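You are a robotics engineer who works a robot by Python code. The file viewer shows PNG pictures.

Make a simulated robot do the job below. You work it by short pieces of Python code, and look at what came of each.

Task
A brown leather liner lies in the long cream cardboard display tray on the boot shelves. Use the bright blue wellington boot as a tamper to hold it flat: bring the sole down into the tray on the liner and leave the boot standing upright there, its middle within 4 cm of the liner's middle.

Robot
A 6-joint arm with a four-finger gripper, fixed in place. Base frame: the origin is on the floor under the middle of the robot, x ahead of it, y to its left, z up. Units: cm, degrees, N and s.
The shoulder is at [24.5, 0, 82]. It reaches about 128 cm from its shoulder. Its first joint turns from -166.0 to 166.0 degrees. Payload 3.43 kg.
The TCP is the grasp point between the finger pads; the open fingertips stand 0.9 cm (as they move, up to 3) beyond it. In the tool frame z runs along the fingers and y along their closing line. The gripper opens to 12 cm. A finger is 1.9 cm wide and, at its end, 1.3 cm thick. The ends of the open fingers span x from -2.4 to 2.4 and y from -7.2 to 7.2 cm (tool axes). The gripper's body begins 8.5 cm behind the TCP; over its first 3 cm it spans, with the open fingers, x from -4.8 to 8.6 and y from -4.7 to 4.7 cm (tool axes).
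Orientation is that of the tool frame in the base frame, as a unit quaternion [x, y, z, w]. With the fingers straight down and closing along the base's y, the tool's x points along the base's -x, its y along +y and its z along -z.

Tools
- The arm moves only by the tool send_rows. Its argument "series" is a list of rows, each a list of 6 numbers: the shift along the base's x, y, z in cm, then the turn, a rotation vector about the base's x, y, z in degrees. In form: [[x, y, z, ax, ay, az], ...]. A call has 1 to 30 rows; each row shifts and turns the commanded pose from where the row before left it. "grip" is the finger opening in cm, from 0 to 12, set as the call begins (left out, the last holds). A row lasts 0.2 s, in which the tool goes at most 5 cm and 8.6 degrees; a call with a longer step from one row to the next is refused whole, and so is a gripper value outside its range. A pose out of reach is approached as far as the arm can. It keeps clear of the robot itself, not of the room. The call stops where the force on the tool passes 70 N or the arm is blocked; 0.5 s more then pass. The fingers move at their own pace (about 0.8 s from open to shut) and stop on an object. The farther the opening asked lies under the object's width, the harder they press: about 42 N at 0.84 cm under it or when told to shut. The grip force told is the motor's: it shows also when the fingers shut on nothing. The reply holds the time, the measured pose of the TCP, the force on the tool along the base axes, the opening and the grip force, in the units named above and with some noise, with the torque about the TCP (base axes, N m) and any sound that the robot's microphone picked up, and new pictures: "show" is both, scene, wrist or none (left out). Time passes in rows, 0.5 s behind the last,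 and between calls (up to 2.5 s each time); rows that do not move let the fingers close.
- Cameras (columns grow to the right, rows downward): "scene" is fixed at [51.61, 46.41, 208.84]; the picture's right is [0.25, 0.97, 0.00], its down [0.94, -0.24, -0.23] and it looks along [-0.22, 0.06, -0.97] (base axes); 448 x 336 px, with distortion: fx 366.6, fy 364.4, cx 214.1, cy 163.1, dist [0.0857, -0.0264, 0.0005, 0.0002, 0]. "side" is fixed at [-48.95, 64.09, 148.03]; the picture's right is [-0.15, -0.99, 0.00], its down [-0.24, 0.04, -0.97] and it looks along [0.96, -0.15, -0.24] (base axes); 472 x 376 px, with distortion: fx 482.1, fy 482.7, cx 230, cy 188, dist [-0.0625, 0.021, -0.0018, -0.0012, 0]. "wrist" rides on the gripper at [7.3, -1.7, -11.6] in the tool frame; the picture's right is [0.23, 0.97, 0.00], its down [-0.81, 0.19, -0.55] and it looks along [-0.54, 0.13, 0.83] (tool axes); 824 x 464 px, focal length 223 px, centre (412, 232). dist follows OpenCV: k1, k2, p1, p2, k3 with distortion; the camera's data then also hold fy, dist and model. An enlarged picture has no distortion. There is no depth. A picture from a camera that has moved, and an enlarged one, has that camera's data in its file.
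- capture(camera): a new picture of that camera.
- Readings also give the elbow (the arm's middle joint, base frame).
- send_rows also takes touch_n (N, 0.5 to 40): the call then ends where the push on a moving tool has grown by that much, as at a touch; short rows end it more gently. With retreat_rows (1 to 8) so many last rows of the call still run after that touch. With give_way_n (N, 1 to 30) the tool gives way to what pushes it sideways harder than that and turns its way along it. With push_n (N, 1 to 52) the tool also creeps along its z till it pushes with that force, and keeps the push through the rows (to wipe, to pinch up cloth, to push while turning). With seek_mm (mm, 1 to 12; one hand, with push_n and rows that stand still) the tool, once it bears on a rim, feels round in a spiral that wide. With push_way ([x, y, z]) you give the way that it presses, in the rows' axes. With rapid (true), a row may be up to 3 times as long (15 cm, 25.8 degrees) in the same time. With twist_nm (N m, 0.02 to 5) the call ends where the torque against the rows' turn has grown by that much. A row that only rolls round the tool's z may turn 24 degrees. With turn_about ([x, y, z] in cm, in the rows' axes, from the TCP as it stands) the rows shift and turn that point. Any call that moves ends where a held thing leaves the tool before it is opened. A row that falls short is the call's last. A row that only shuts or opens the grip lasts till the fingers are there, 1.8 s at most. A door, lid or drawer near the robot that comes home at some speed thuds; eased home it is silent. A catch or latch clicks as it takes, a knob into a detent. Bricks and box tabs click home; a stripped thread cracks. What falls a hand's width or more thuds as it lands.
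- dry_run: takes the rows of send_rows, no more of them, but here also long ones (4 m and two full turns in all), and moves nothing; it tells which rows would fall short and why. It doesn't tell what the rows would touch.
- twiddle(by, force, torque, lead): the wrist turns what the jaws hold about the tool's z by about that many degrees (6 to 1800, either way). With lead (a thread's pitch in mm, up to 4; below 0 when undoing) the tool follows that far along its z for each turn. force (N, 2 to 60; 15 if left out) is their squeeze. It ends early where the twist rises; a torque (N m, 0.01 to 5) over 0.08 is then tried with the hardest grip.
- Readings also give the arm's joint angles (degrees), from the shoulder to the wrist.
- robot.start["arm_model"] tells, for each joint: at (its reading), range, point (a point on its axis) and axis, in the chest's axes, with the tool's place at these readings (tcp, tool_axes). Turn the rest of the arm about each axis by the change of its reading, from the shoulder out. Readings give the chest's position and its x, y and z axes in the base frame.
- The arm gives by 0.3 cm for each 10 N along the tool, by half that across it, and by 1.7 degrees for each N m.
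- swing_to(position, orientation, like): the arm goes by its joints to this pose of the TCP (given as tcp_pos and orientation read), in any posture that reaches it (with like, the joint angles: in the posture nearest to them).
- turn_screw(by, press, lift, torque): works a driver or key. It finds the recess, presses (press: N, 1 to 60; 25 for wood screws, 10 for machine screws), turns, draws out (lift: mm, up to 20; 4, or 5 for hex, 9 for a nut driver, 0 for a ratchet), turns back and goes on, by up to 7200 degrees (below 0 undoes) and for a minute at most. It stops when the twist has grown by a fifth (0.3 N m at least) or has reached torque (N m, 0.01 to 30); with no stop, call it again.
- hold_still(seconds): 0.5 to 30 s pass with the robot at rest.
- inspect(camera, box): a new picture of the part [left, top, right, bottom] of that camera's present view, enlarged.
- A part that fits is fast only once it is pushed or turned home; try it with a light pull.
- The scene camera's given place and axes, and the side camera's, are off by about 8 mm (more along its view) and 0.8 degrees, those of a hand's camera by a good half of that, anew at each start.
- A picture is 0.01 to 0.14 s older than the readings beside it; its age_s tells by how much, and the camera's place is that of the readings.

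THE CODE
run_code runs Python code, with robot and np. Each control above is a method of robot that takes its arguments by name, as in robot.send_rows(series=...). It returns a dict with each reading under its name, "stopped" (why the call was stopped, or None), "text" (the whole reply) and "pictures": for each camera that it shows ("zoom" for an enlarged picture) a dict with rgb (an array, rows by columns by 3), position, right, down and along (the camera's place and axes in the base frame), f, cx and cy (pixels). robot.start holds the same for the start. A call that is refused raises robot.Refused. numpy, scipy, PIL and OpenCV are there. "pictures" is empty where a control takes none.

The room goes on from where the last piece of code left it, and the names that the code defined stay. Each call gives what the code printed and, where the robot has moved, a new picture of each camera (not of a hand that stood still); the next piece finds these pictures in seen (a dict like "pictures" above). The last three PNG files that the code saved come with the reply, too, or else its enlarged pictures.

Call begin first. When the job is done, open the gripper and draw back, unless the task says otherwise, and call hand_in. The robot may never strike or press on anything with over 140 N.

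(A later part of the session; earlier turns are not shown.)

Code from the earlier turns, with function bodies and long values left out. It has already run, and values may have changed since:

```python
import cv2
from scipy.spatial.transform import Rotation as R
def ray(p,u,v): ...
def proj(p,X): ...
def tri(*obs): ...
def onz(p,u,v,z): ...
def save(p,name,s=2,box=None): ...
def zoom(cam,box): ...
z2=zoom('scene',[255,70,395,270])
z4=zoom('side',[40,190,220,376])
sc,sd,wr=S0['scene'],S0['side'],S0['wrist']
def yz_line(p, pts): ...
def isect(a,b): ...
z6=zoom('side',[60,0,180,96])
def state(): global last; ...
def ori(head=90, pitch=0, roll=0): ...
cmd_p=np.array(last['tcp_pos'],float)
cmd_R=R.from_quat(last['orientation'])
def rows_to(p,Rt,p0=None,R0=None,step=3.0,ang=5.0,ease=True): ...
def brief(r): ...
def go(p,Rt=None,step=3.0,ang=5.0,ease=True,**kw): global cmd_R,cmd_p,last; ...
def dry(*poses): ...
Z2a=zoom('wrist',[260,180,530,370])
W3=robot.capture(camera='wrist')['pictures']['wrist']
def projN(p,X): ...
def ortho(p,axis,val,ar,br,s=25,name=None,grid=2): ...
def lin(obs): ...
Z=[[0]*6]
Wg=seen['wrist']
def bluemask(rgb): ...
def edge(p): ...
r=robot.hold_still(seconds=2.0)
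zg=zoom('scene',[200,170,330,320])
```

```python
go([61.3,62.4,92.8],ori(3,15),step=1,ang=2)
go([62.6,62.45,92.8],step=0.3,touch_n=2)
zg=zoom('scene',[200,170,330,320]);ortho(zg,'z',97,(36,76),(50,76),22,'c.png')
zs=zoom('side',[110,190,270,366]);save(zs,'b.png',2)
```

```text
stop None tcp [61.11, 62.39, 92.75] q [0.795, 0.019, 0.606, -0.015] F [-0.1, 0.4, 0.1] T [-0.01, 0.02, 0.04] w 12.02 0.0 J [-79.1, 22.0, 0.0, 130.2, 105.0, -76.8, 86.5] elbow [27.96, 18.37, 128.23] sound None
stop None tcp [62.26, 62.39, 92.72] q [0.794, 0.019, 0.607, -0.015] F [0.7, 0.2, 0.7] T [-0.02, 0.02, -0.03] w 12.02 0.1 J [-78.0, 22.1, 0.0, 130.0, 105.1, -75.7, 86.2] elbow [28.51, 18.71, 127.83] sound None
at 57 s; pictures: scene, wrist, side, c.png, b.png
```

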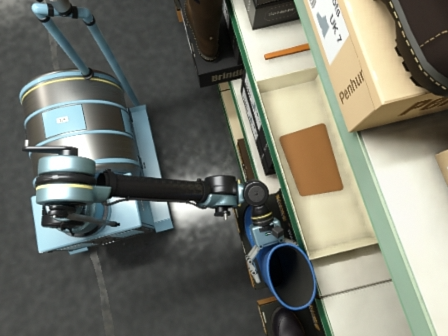

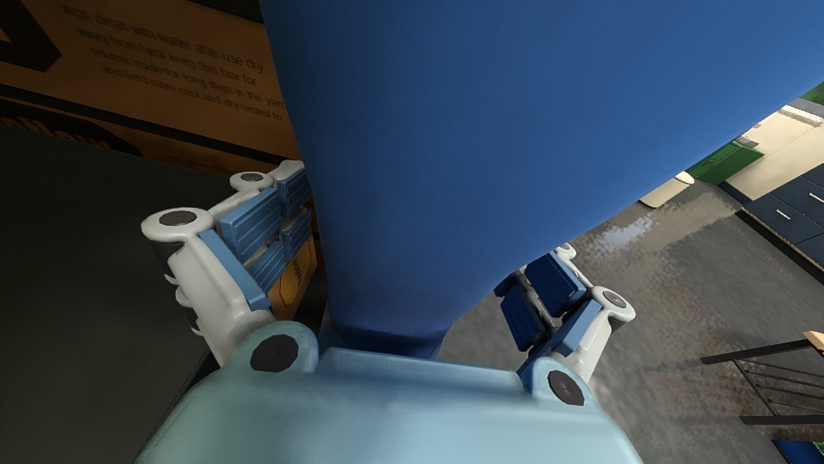

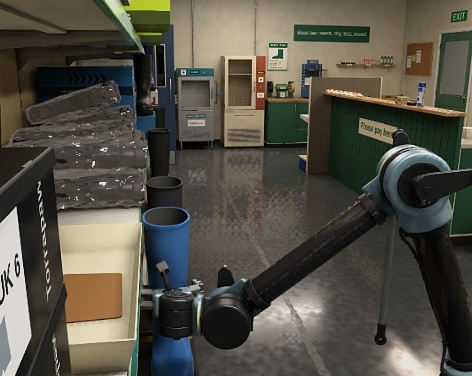

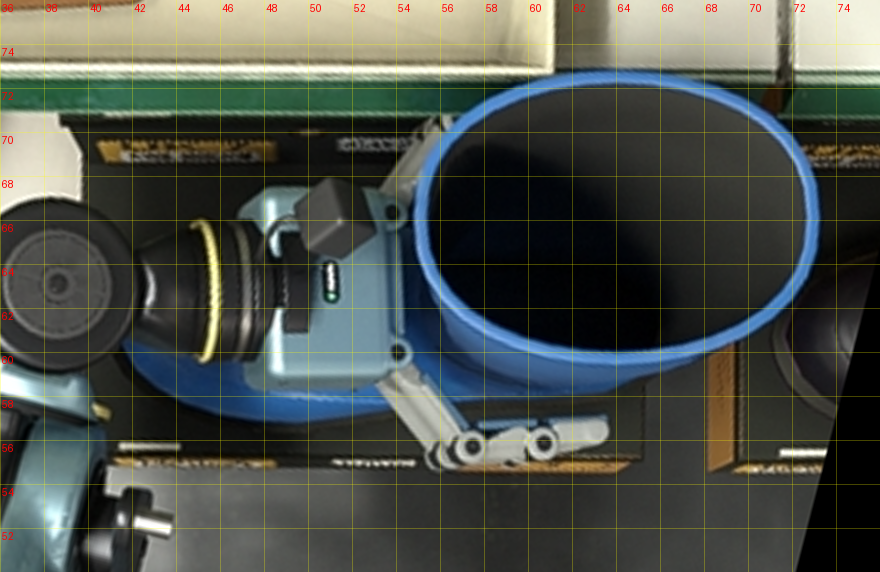

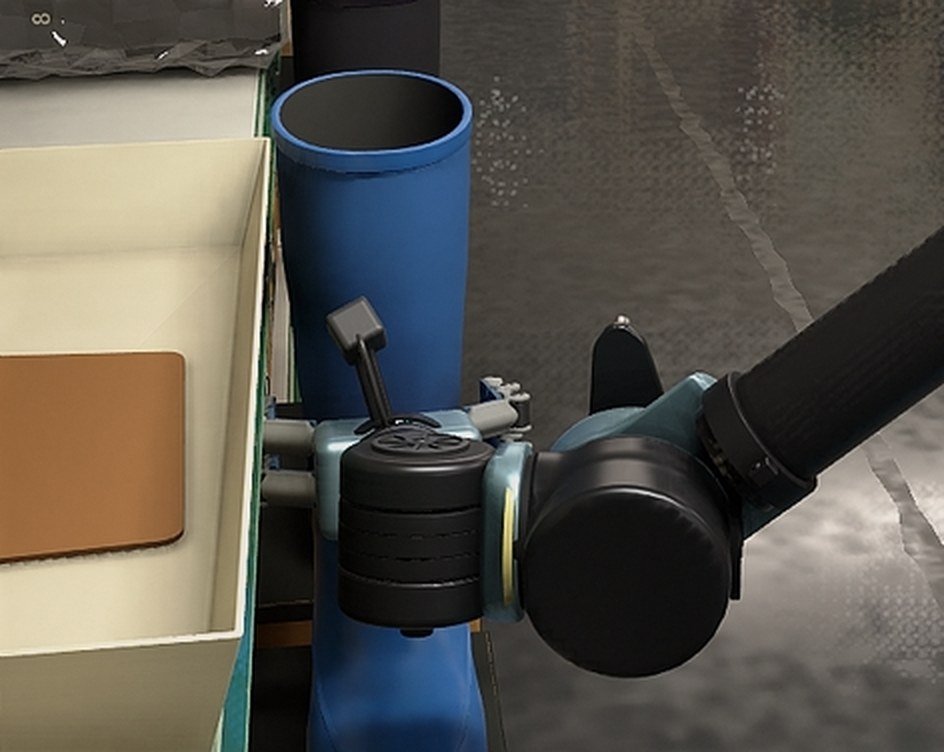

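```python
for x in (63.0,63.3,63.55,63.8,64.05):
    go([x,62.45,92.8],step=0.15,ease=False)
    r=robot.send_rows(series=Z*3);print('   mean F',r['force'],r['torque'])
    if r['force'][0]<-1.3: break
zg=zoom('scene',[200,170,330,320]);ortho(zg,'z',97,(36,76),(50,76),22,'c.png')
```

```text
stop None tcp [62.75, 62.28, 92.74] q [0.795, 0.019, 0.606, -0.015] F [-0.2, -0.1, -0.1] T [0.0, -0.01, -0.01] w 12.02 0.0 J [-77.6, 22.2, 0.0, 130.0, 105.1, -75.4, 86.1] elbow [28.57, 18.29, 128.22] sound None
   mean F [0.1, -0.2, 0.8] [0.01, 0.02, -0.01]
stop None tcp [63.02, 62.34, 92.77] q [0.795, 0.019, 0.606, -0.015] F [0.7, 0.0, -1.1] T [-0.02, -0.01, 0.0] w 12.02 0.1 J [-77.4, 22.2, 0.0, 130.0, 105.1, -75.1, 86.0] elbow [28.79, 18.32, 127.95] sound None
   mean F [0.5, 0.5, 0.1] [-0.01, -0.02, -0.03]
stop None tcp [63.25, 62.42, 92.77] q [0.795, 0.019, 0.606, -0.015] F [0.3, 0.4, -0.5] T [0.03, 0.04, -0.02] w 12.02 0.1 J [-77.1, 22.3, 0.0, 129.9, 105.1, -74.9, 85.9] elbow [28.72, 18.63, 128.05] sound None
   mean F [-0.6, 0.0, 0.2] [0.01, 0.03, -0.02]
stop None tcp [63.53, 62.37, 92.8] q [0.795, 0.019, 0.606, -0.015] F [-0.1, 0.2, -0.1] T [-0.02, -0.03, -0.03] w 12.02 0.0 J [-76.9, 22.3, 0.0, 129.8, 105.1, -74.7, 85.9] elbow [28.55, 18.72, 127.68] sound None
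   mean F [-1.1, 0.5, -0.5] [0.0, 0.0, -0.01]
stop None tcp [63.53, 62.29, 92.7] q [0.795, 0.019, 0.606, -0.015] F [-1.4, -0.8, -1.0] T [0.1, -0.16, 0.02] w 12.02 0.1 J [-76.8, 22.4, 0.0, 130.0, 105.1, -74.6, 85.9] elbow [28.63, 18.56, 128.07] sound None
   mean F [-1.2, 0.0, 1.2] [0.02, -0.05, 0.01]
at 64 s; pictures: scene, wrist, side, c.png
```

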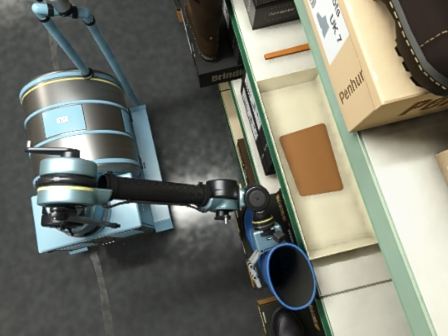

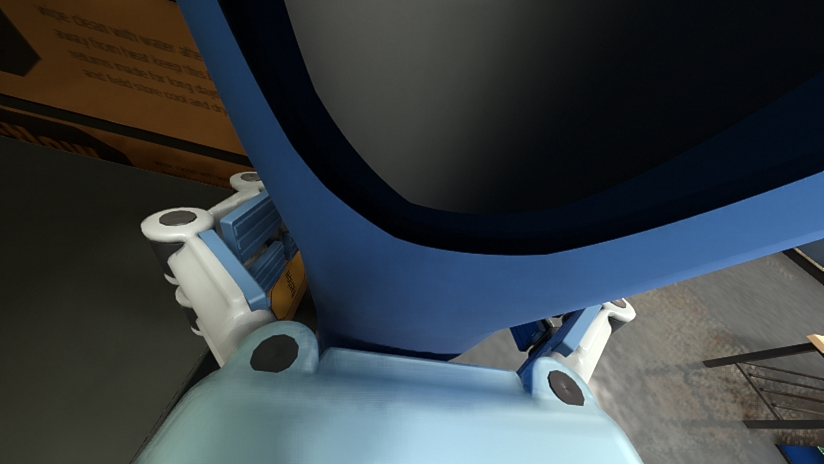

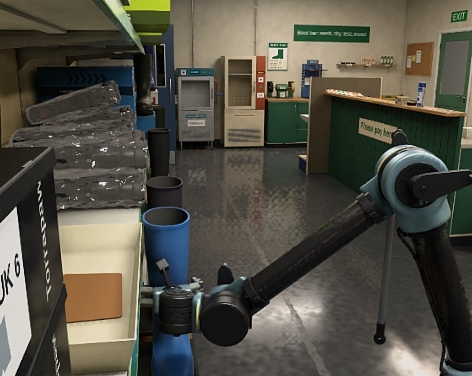

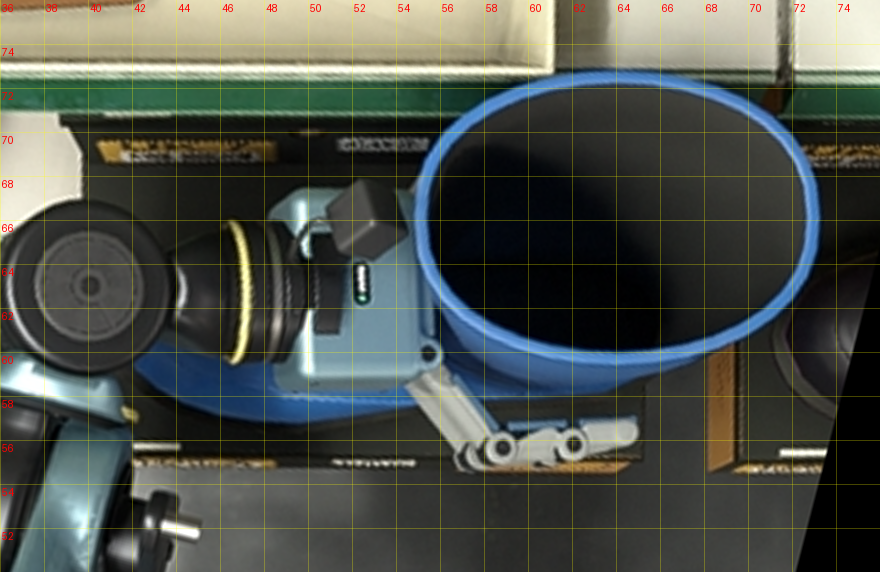

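```python
for g in (10.2,9.3,8.7):
    last=robot.send_rows(series=Z*3,grip=g);brief(last)
last=robot.send_rows(series=Z*4,grip=0);brief(last)
G1=dict(last)
zA=zoom('scene',[200,170,330,320]);ortho(zA,'z',113,(40,76),(50,76),22,'a.png')
sA=zoom('side',[110,190,270,366]);wA=robot.capture(camera='wrist')['pictures']['wrist']
go([64.05,61.9,95.8],step=0.4)
r=robot.hold_still(seconds=1.0);brief(r)
zB=zoom('scene',[200,170,330,320]);ortho(zB,'z',116,(40,76),(50,76),22,'b.png')
sB=zoom('side',[110,190,270,366]);save(sB,'c.png',2)
```

```text
stop None tcp [63.56, 62.28, 92.74] q [0.793, 0.018, 0.608, -0.015] F [-2.8, 0.0, 0.0] T [0.02, -0.12, -0.03] w 10.2 0.0 J [-76.8, 22.5, 0.0, 130.0, 104.8, -74.6, 86.0] elbow [28.93, 18.46, 128.04] sound None
stop None tcp [63.62, 62.36, 92.81] q [0.793, 0.018, 0.608, -0.014] F [-1.2, 0.8, 0.4] T [-0.03, -0.02, -0.07] w 9.26 0.4 J [-76.8, 22.6, 0.0, 130.0, 104.8, -74.7, 86.0] elbow [28.93, 18.46, 128.04] sound None
stop None tcp [63.59, 62.36, 92.82] q [0.793, 0.021, 0.609, -0.015] F [-3.3, 0.9, 3.0] T [-0.01, -0.18, -0.04] w 8.9 7.4 J [-76.8, 22.5, 0.0, 130.1, 104.7, -74.5, 85.8] elbow [28.75, 18.67, 127.8] sound None
stop None tcp [63.58, 62.34, 92.83] q [0.793, 0.02, 0.609, -0.012] F [-4.9, -1.9, 2.4] T [-0.22, -0.44, -0.2] w 8.9 39.1 J [-76.8, 22.6, 0.0, 130.0, 104.7, -74.7, 85.7] elbow [28.82, 18.34, 127.94] sound None
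stop None tcp [63.83, 61.85, 95.63] q [0.788, 0.02, 0.615, -0.015] F [-0.4, 0.1, -9.5] T [-0.05, -0.59, -0.02] w 9.08 41.8 J [-76.8, 20.2, 0.0, 127.2, 103.8, -74.5, 86.2] elbow [28.59, 16.97, 128.85] sound None
stop None tcp [63.84, 61.85, 95.64] q [0.788, 0.02, 0.615, -0.015] F [-0.5, -0.9, -9.8] T [-0.04, -0.58, 0.0] w 9.08 42.0 J [-76.8, 20.2, 0.0, 127.1, 103.8, -74.5, 86.2] elbow [28.59, 16.97, 128.85] sound None
at 73 s; pictures: scene, wrist, side, a.png, b.png, c.png
```

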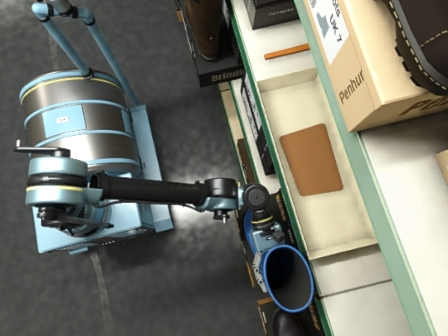

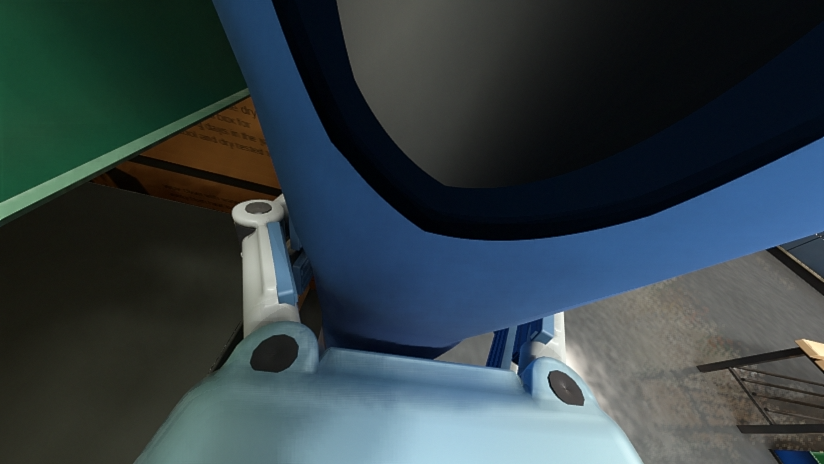

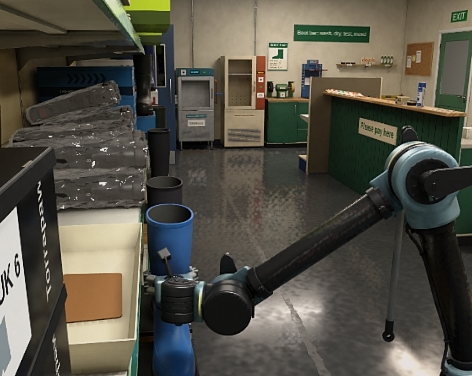

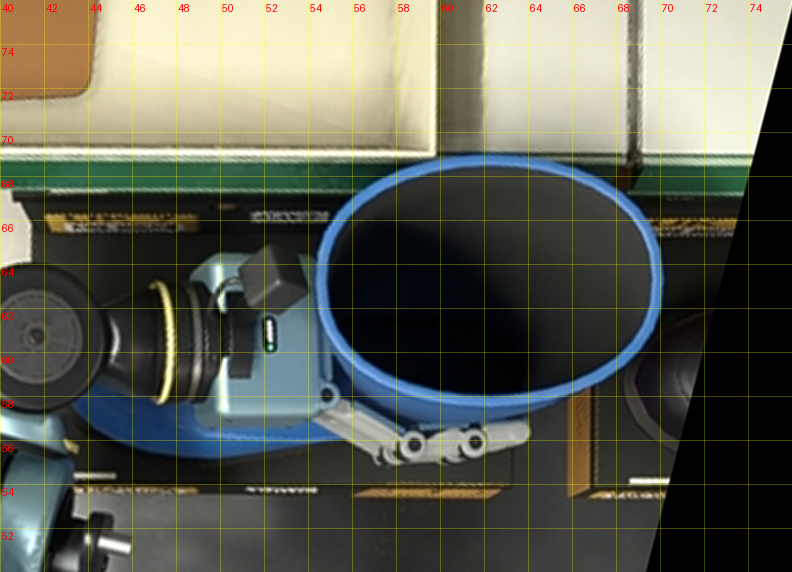

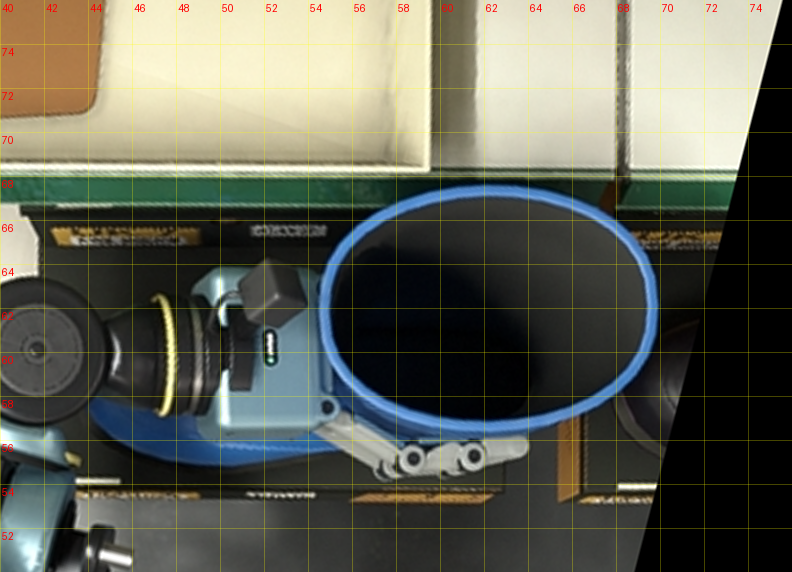

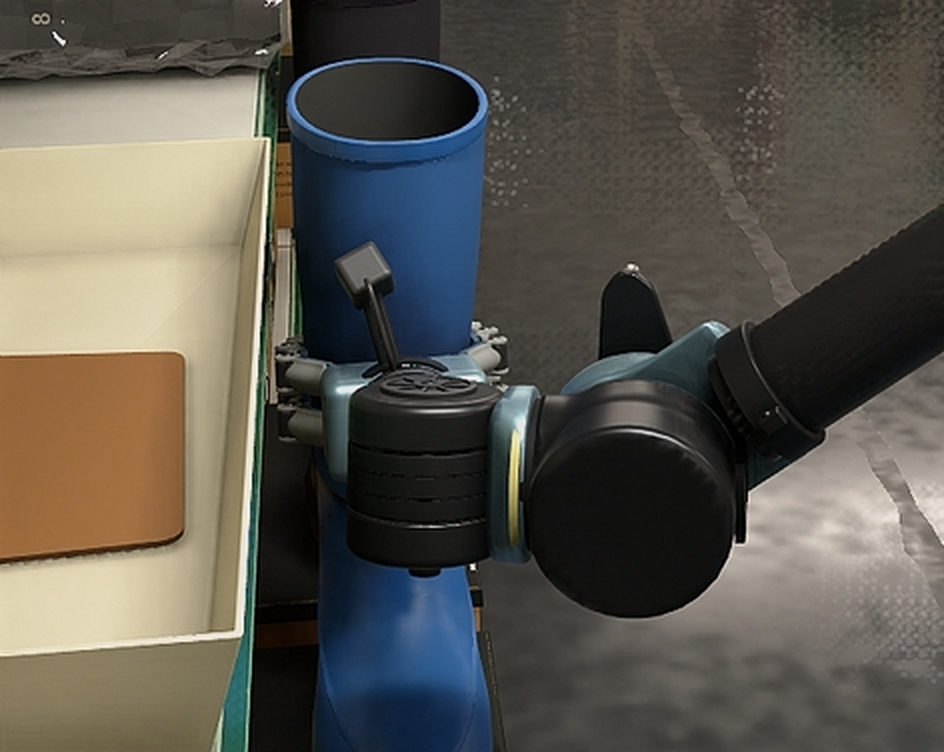

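```python
def rim_side(tcp=None,box=None):
    tcp=np.array(last['tcp_pos']) if tcp is None else tcp
    c=proj(sd,tcp+np.array([-1.5,0,18]))
    box=[int(c[0]-45),int(c[1]-36),int(c[0]+45),int(c[1]+36)] if box is None else box
    p=zoom('side',box);m=bluemask(p['rgb']).astype('u1')
    m=cv2.morphologyEx(m,cv2.MORPH_OPEN,np.ones((2,2),'u1'))
    n,l,st,_=cv2.connectedComponentsWithStats(m);k=1+np.argmax(st[1:,4]);m=(l==k)
    ys,xs=np.nonzero(m);top=ys.min();ut=xs[ys<=top+1].mean()
    return p,top,ut
def onx(p,u,v,x):
    o,d=ray(p,u,v);return (o+d*(x-o[0])/d[0]).round(2)
def rimtop():
    p,top,ut=rim_side();t=np.array(last['tcp_pos']);X=onx(p,ut,top,t[0]+6.3);print('rim far edge',X,'rel',(X-t).round(2),'edge',edge(robot.capture(camera='wrist')['pictures']['wrist']));return p
p=rimtop()
go([64.05,60.8,97.8],step=0.4);rimtop()
last=robot.hold_still(seconds=3.0);brief(last);p=rimtop();save(p,'a.png',1.5)
```

```text
rim far edge [ 70.13  66.33 113.03] rel [ 6.3   4.48 17.4 ] edge [420, 420, 420, 420, 594, 458]
stop None tcp [63.8, 60.81, 97.62] q [0.794, 0.019, 0.608, -0.015] F [0.3, -0.9, -9.9] T [-0.03, -0.59, -0.03] w 9.08 41.6 J [-76.4, 17.4, 0.0, 124.4, 104.9, -74.2, 85.9] elbow [27.79, 14.34, 129.72] sound None
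rim far edge [ 70.1   65.47 114.96] rel [ 6.3   4.66 17.34] edge [420, 420, 420, 420, 595, 458]
stop None tcp [63.8, 60.82, 97.61] q [0.794, 0.018, 0.608, -0.014] F [-0.3, -0.9, -10.3] T [-0.04, -0.6, 0.01] w 9.08 42.1 J [-76.4, 17.4, 0.0, 124.4, 104.9, -74.2, 85.9] elbow [27.79, 14.34, 129.72] sound None
rim far edge [ 70.1   65.47 114.96] rel [ 6.3   4.65 17.35] edge [420, 420, 420, 420, 595, 458]
at 78 s; pictures: scene, wrist, side, a.png
```

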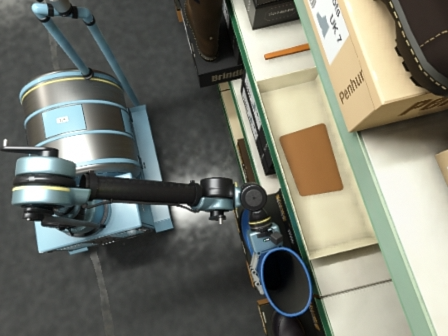

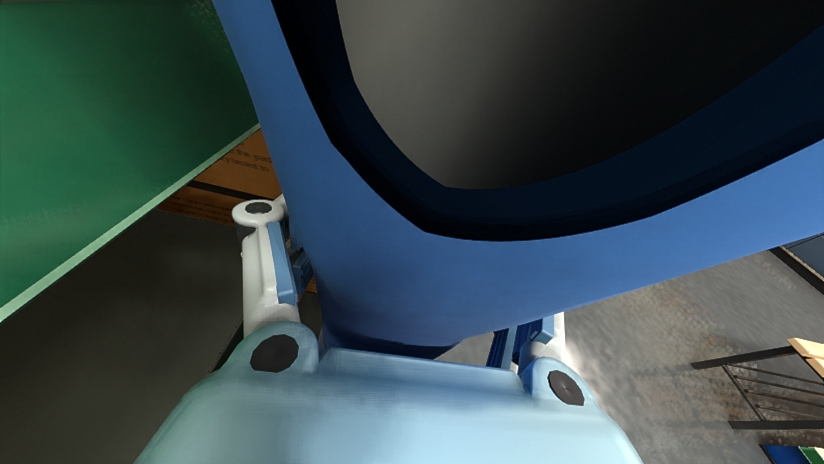

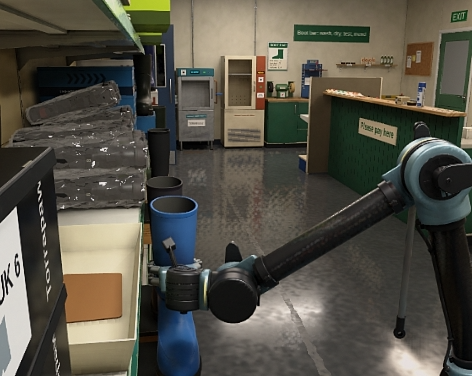

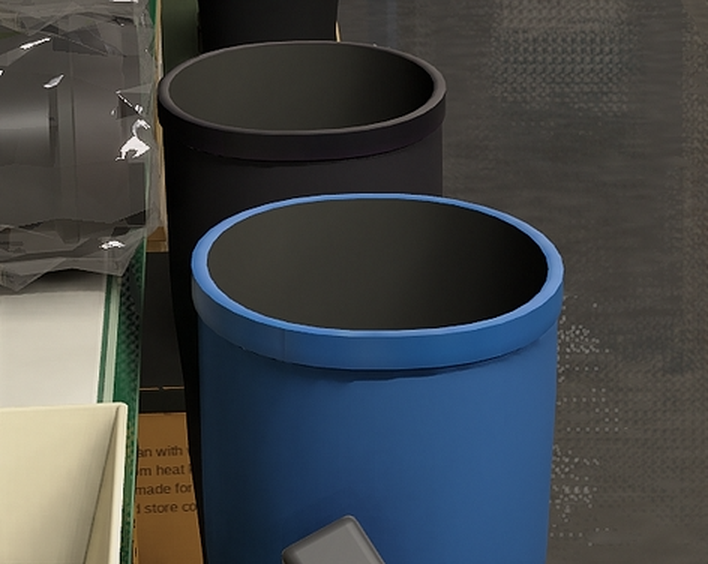

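```python
def smooth(p,Rt=None,n=20,**kw):
    global cmd_p,cmd_R,last
    Rt=cmd_R if Rt is None else Rt
    d=np.array(p,float)-cmd_p;rv=np.degrees((Rt*cmd_R.inv()).as_rotvec())
    w=np.diff((1-np.cos(np.linspace(0,np.pi,n+1)))/2)
    last=robot.send_rows(series=[list(map(float,np.r_[d*k,rv*k])) for k in w],**kw)
    if last['stopped']:
        cmd_p=np.array(last['tcp_pos'],float)+np.array([.3,.1,0])
    else: cmd_p=np.array(p,float);cmd_R=Rt
    brief(last);return last
dry(([63,57.5,99],cmd_R),([63,57.5,132.5],cmd_R),([43,57.5,132.5],cmd_R),([43,79,132.5],cmd_R),([43,79,126],cmd_R),([31,78.4,128],cmd_R),([31,55,130],cmd_R))
smooth([63,57.5,99],n=8)
smooth([62,57.5,131],n=28)
print(edge(robot.capture(camera='wrist')['pictures']['wrist']))
sC=zoom('side',[70,20,330,270]);save(sC,'a.png',2.2)
```

```text
every row is in reach
stop None tcp [62.65, 57.43, 98.89] q [0.794, 0.019, 0.608, -0.015] F [-0.6, 0.2, -9.9] T [-0.01, -0.56, -0.01] w 9.08 41.5 J [-76.7, 13.0, 0.0, 124.0, 104.9, -74.4, 85.9] elbow [27.35, 10.79, 130.51] sound None
stop None tcp [61.74, 57.23, 130.97] q [0.794, 0.019, 0.608, -0.015] F [-0.7, 0.0, -10.2] T [0.02, -0.59, -0.02] w 9.08 41.4 J [-78.1, 4.1, 0.0, 82.1, 104.8, -75.8, 86.3] elbow [25.25, 3.6, 132.01] sound None
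[420, 420, 420, 420, 596, 455]
at 86 s; pictures: scene, wrist, side, a.png
```

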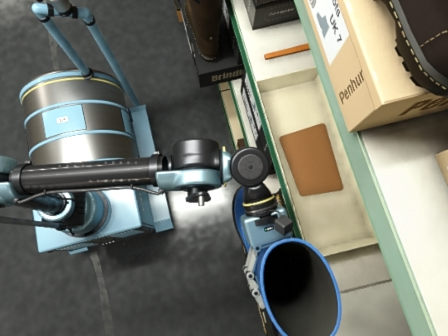

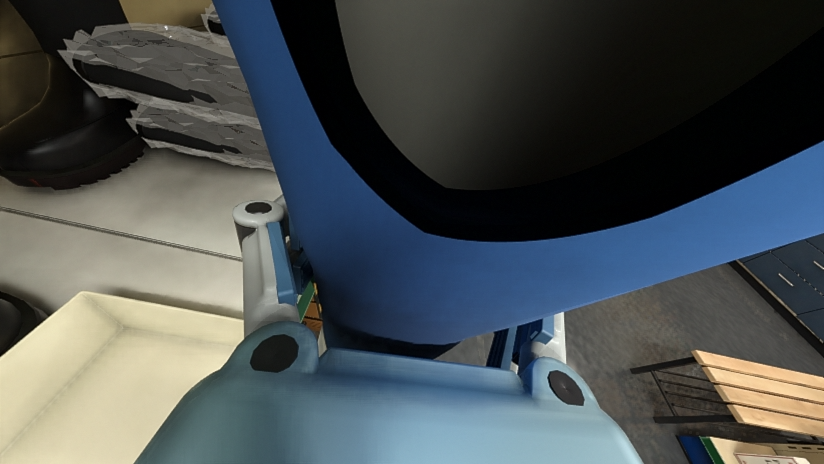

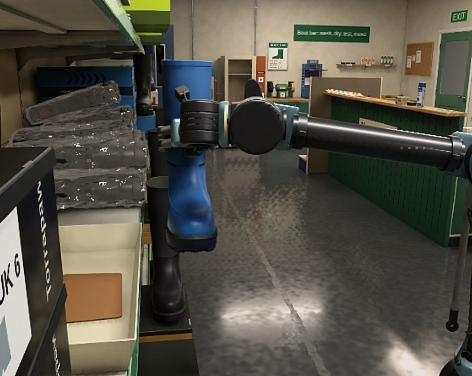

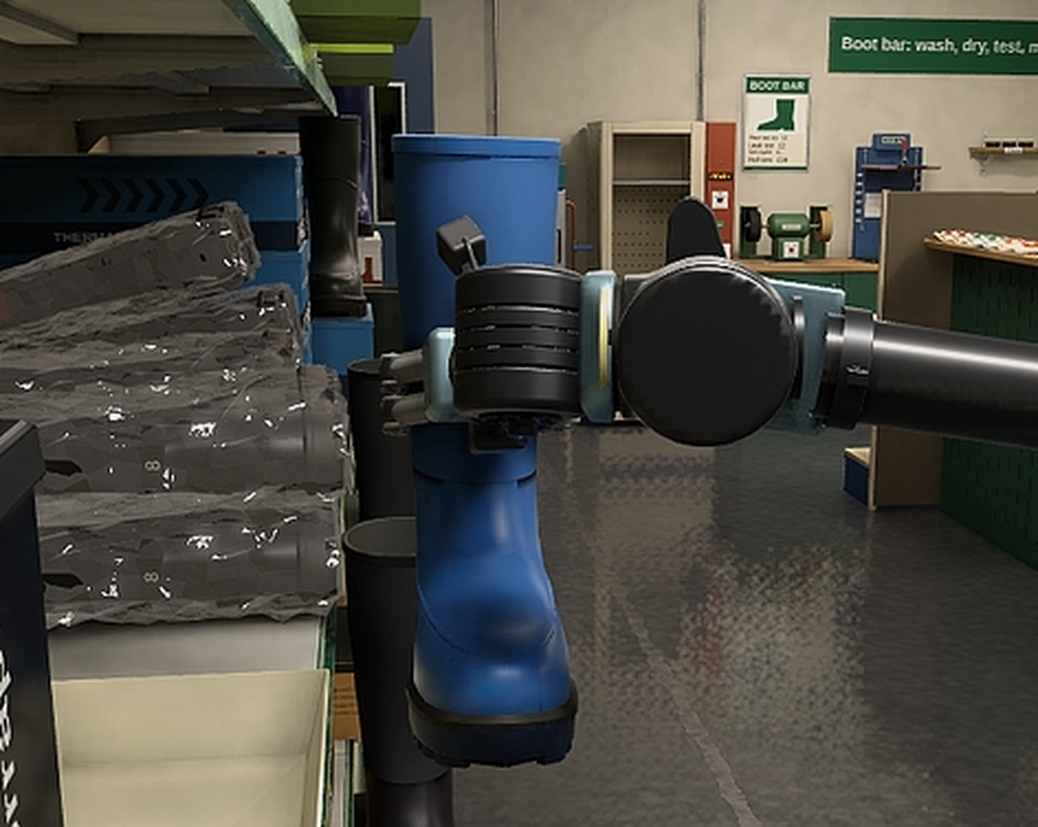

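```python
print('liner corners wrist',[tri((W3,a/1.6,b/1.6),(z2,c/2,d/2)) for a,b,c,d in [(503,447,492,176),(619,468,555,400),(605,536,414,424)]])
print('liner W3',[onz(W3,a/1.6,b/1.6,107.2) for a,b in [(503,447),(619,468),(605,536)]])
print('liner W2',[onz(Z2a,a/1.5,b/1.5,107.2) for a,b in [(300,217),(581,277)]])
Rc=R.from_rotvec(np.radians([-1.3,0.7,0]))*cmd_R
smooth([42.8,59,133.3],Rc,n=20)
sC=zoom('side',[70,20,330,300]);ortho(sC,'x',41,(50,80),(104,160),18,'a.png')
sD=zoom('side',[110,200,240,304]);save(sD,'b.png',2)
zC=zoom('scene',[190,70,380,300]);save(zC,'c.png',2.4)
```

```text
liner corners wrist [(array([ 23.2,  88.6, 102.3]), [0.08, 0.08]), (array([ 44.5,  86.9, 103.3]), [0.05, 0.05]), (array([ 43.5,  74.8, 101.3]), [0.19, 0.19])]
liner W3 [array([ 24.7,  84.3, 107.2]), array([ 44.2,  83.6, 107.2]), array([ 43.3,  71.2, 107.2])]
liner W2 [array([ 24.4,  84.3, 107.2]), array([ 44.2,  83.2, 107.2])]
stop None tcp [42.42, 58.97, 133.18] q [0.797, 0.027, 0.604, -0.007] F [0.5, 0.3, -10.3] T [0.06, -0.6, 0.03] w 9.08 41.8 J [-97.3, 5.7, 0.0, 78.8, 105.1, -94.5, 89.9] elbow [23.97, 4.67, 131.76] sound None
at 90 s; pictures: scene, wrist, side, a.png, b.png, c.png
```

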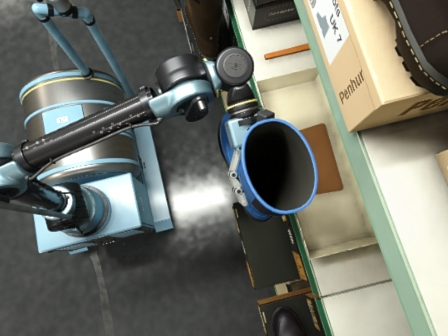

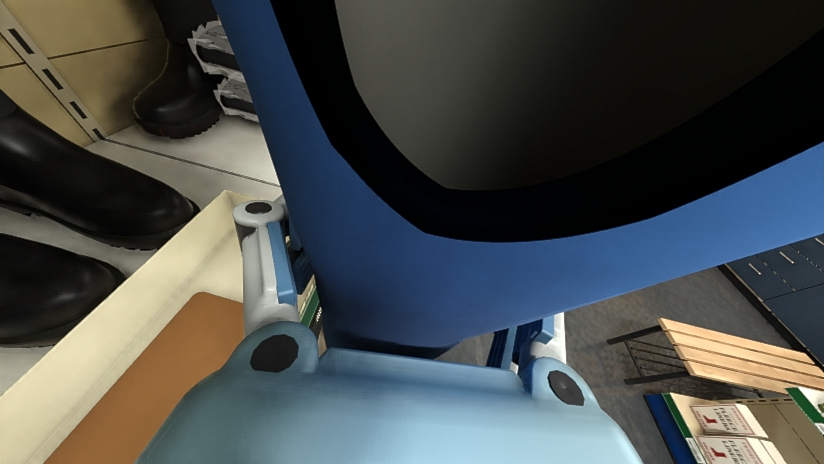

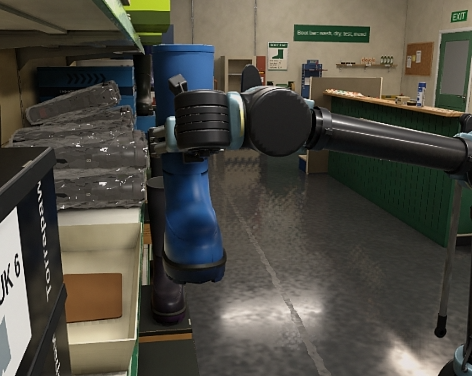

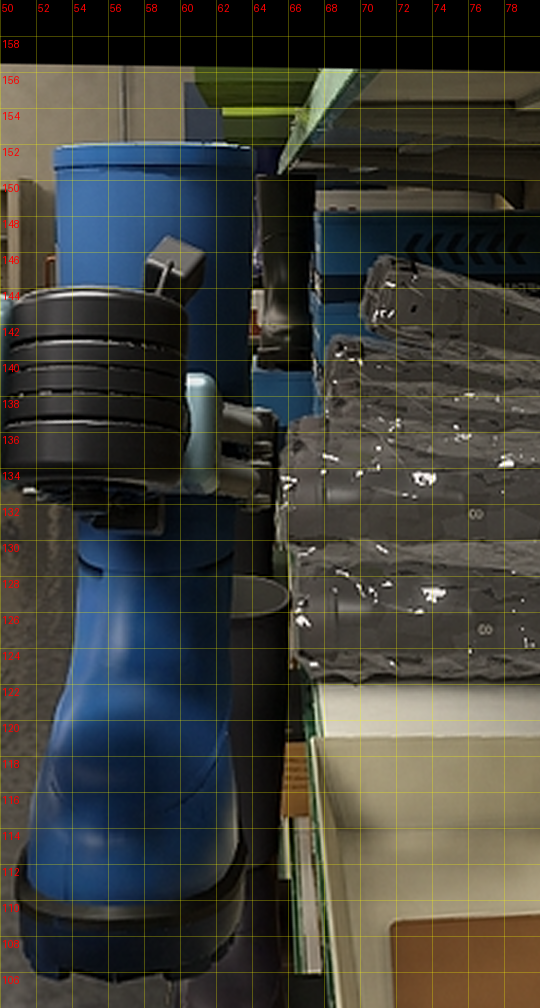

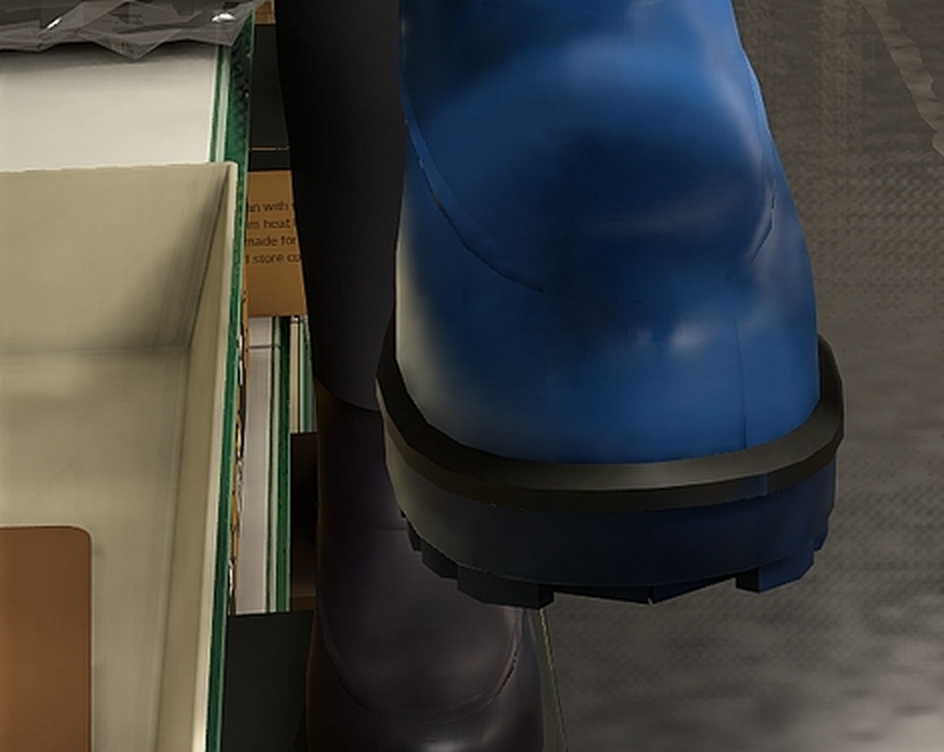

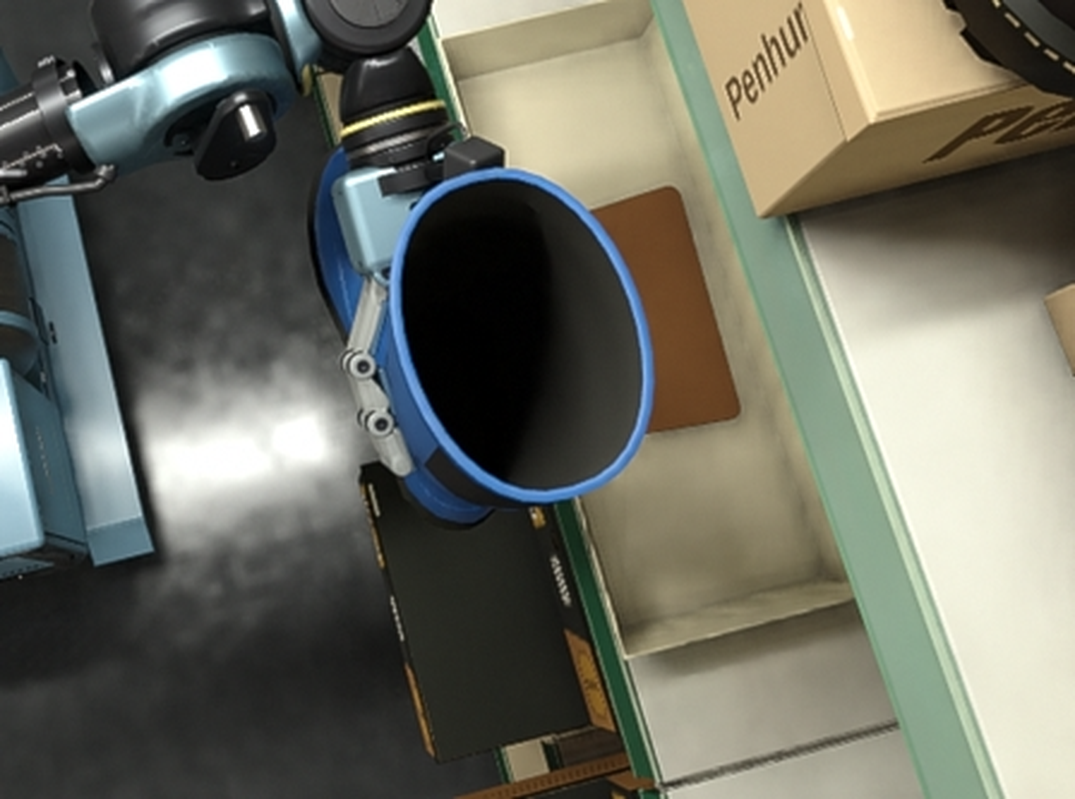

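```python
print('sole lugs at x=20.5,21.5,23',[onx(sD,650/2,603/2,x) for x in (20.5,21.5,23)])
print('tray rim corners side',onx(z4,628/2.4,155/2.4,60.0),onx(z4,598/2.4,717/2.4,9.9))
print('tray base corner',onx(z4,553/2.4,873/2.4,11.5))
for (u,v) in [(350,0),(500,205),(620,368)]:
    (o,d),=yz_line(z6,[(u/2,v/2)]);print('lip z for y=67.5,68,68.5',[round(o[1]+d[1]/d[0]*(y-o[0]),2) for y in (67.5,68,68.5)])
for (u,v) in [(250,0),(550,325)]:
    (o,d),=yz_line(z6,[(u/2,v/2)]);print('lip inner slope',d[1]/d[0])
ortho(zC,'z',151.6,(26,56),(48,76),25,'a.png')
ortho(zC,'z',115,(14,56),(48,76),22,'b.png')
s=zoom('side',[90,0,220,104]);save(s,'c.png',2)
```

```text
sole lugs at x=20.5,21.5,23 [array([ 20.5 ,  58.05, 115.05]), array([ 21.5 ,  57.97, 114.58]), array([ 23.  ,  57.84, 113.87])]
tray rim corners side [ 60.    67.96 112.82] [  9.9   67.74 112.52]
tray base corner [ 11.5   69.36 106.59]
lip z for y=67.5,68,68.5 [np.float64(152.99), np.float64(153.72), np.float64(154.45)]
lip z for y=67.5,68,68.5 [np.float64(153.08), np.float64(153.82), np.float64(154.56)]
lip z for y=67.5,68,68.5 [np.float64(153.37), np.float64(154.15), np.float64(154.93)]
lip inner slope 1.1368880448115795
lip inner slope 1.1835888900809812
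at 90 s; pictures: a.png, b.png, c.png
```

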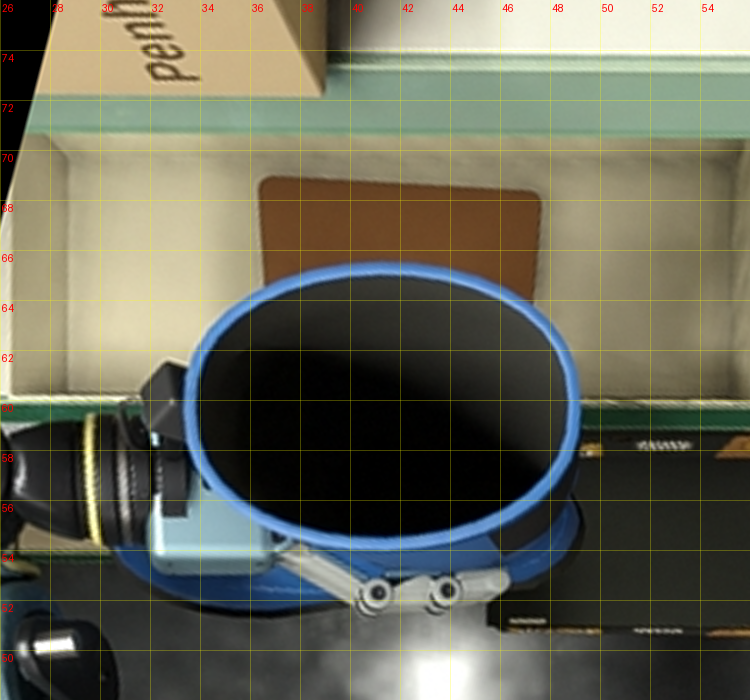

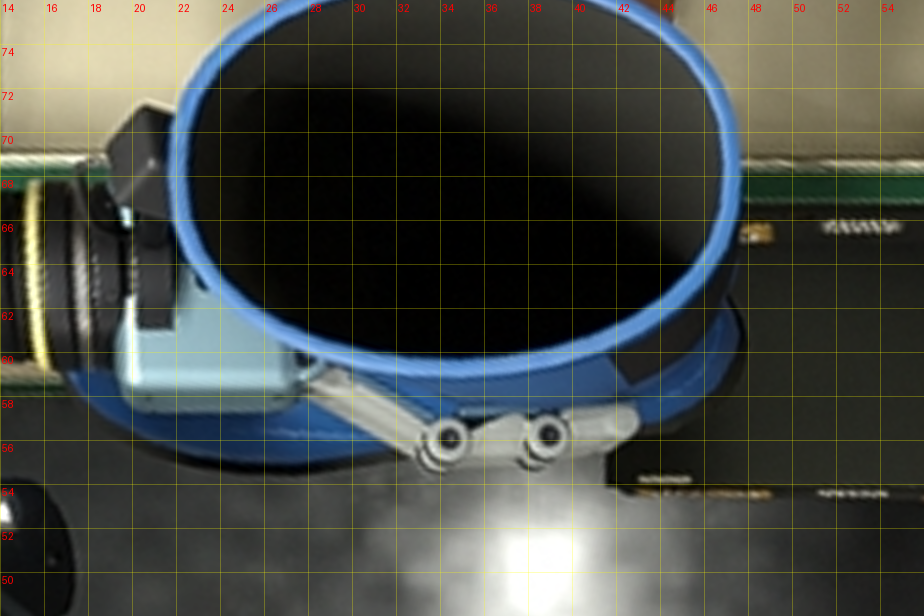

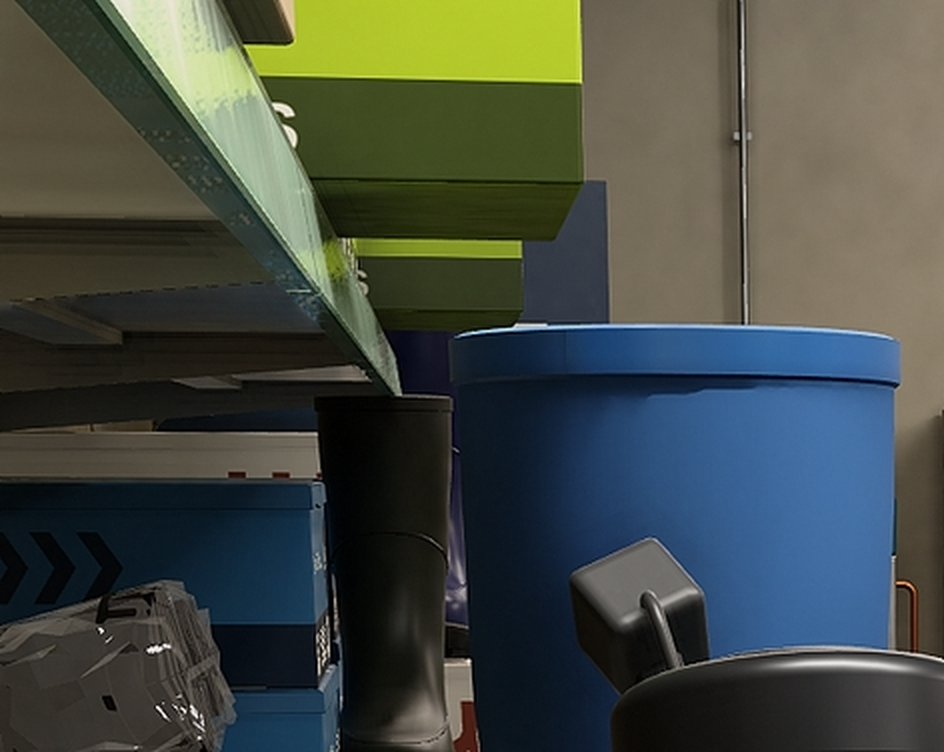

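```python
smooth([42.6,60.5,133.9],n=6)
smooth([42.6,66,133.9],n=14,touch_n=3)
s=zoom('side',[60,0,220,128]);save(s,'a.png',2)
s=zoom('side',[70,200,220,350]);save(s,'b.png',2)
```

```text
stop None tcp [42.12, 60.3, 133.85] q [0.797, 0.027, 0.603, -0.006] F [0.3, -0.1, -9.5] T [0.01, -0.63, 0.01] w 9.08 41.8 J [-97.2, 7.6, 0.0, 77.8, 105.1, -94.5, 89.9] elbow [23.81, 6.73, 131.48] sound None
stop None tcp [42.15, 65.78, 133.72] q [0.797, 0.027, 0.603, -0.006] F [-0.2, 0.4, -10.1] T [-0.01, -0.63, 0.0] w 9.08 41.7 J [-96.7, 14.3, 0.0, 76.3, 105.1, -94.0, 89.7] elbow [22.89, 12.28, 130.27] sound None
at 95 s; pictures: scene, wrist, side, a.png, b.png
```

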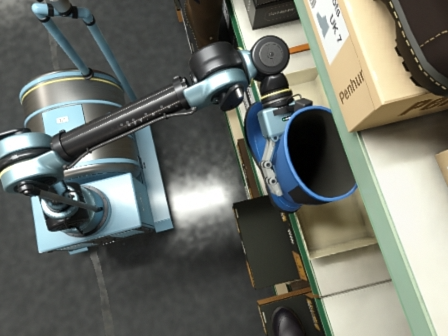

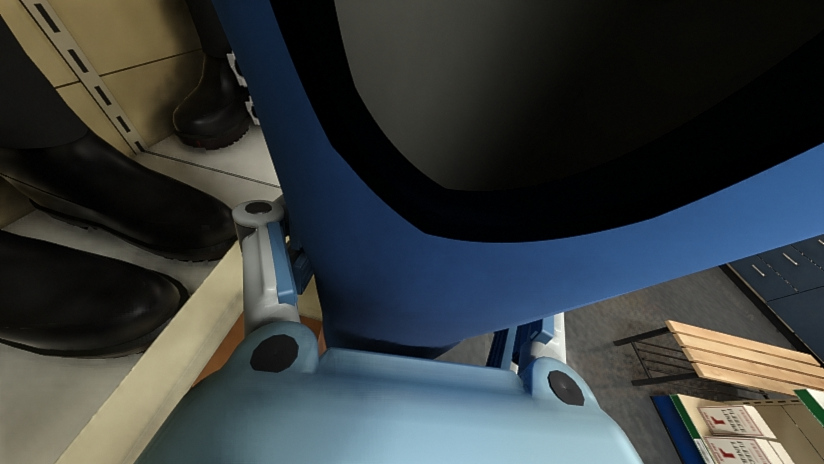

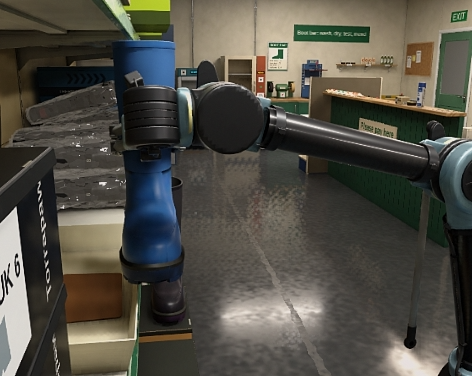

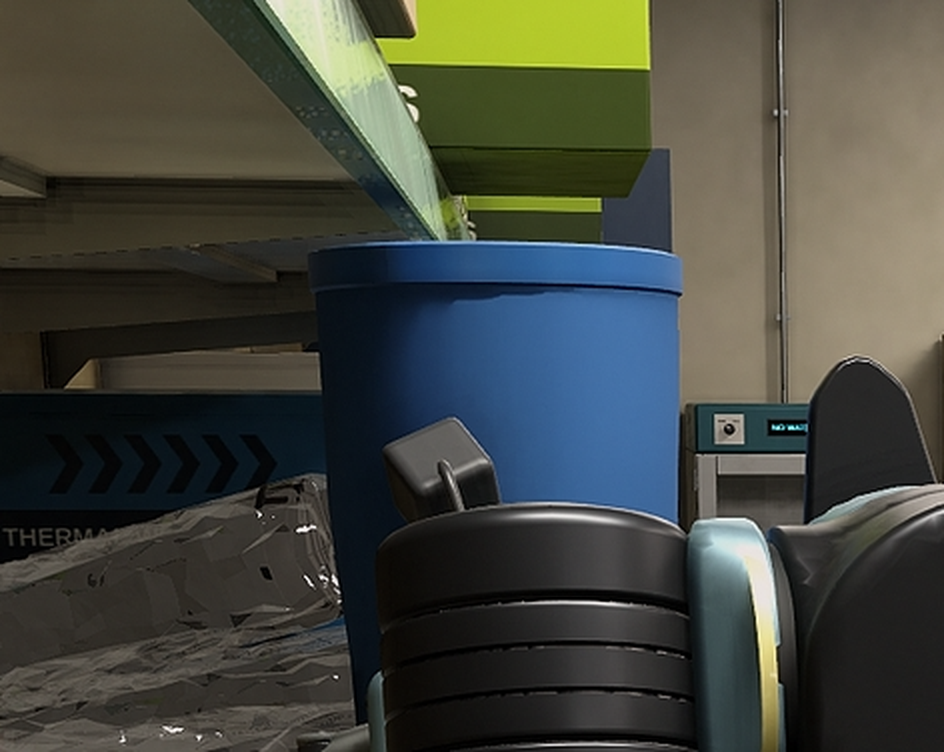

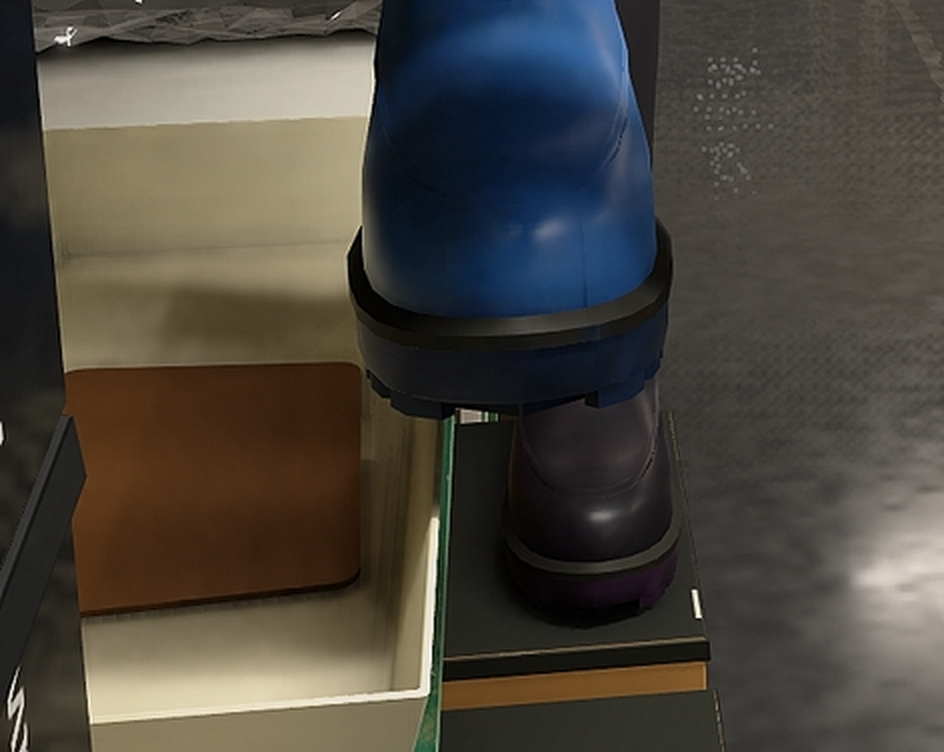

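```python
smooth([42.7,78.6,133.9],n=24,touch_n=3)
s=zoom('side',[20,160,200,350]);save(s,'a.png',2.2)
zC=zoom('scene',[230,40,400,280]);ortho(zC,'z',114,(5,65),(62,92),18,'b.png')
ortho(z2,'z',107.2,(5,65),(62,92),18,'c.png')
```

```text
stop None tcp [42.32, 78.45, 133.74] q [0.798, 0.026, 0.602, -0.005] F [-0.8, -0.1, -9.7] T [0.0, -0.56, 0.0] w 9.08 41.7 J [-95.5, 32.7, 0.0, 67.7, 105.1, -92.8, 89.4] elbow [21.7, 27.01, 123.87] sound None
at 101 s; pictures: scene, wrist, side, a.png, b.png, c.png
```

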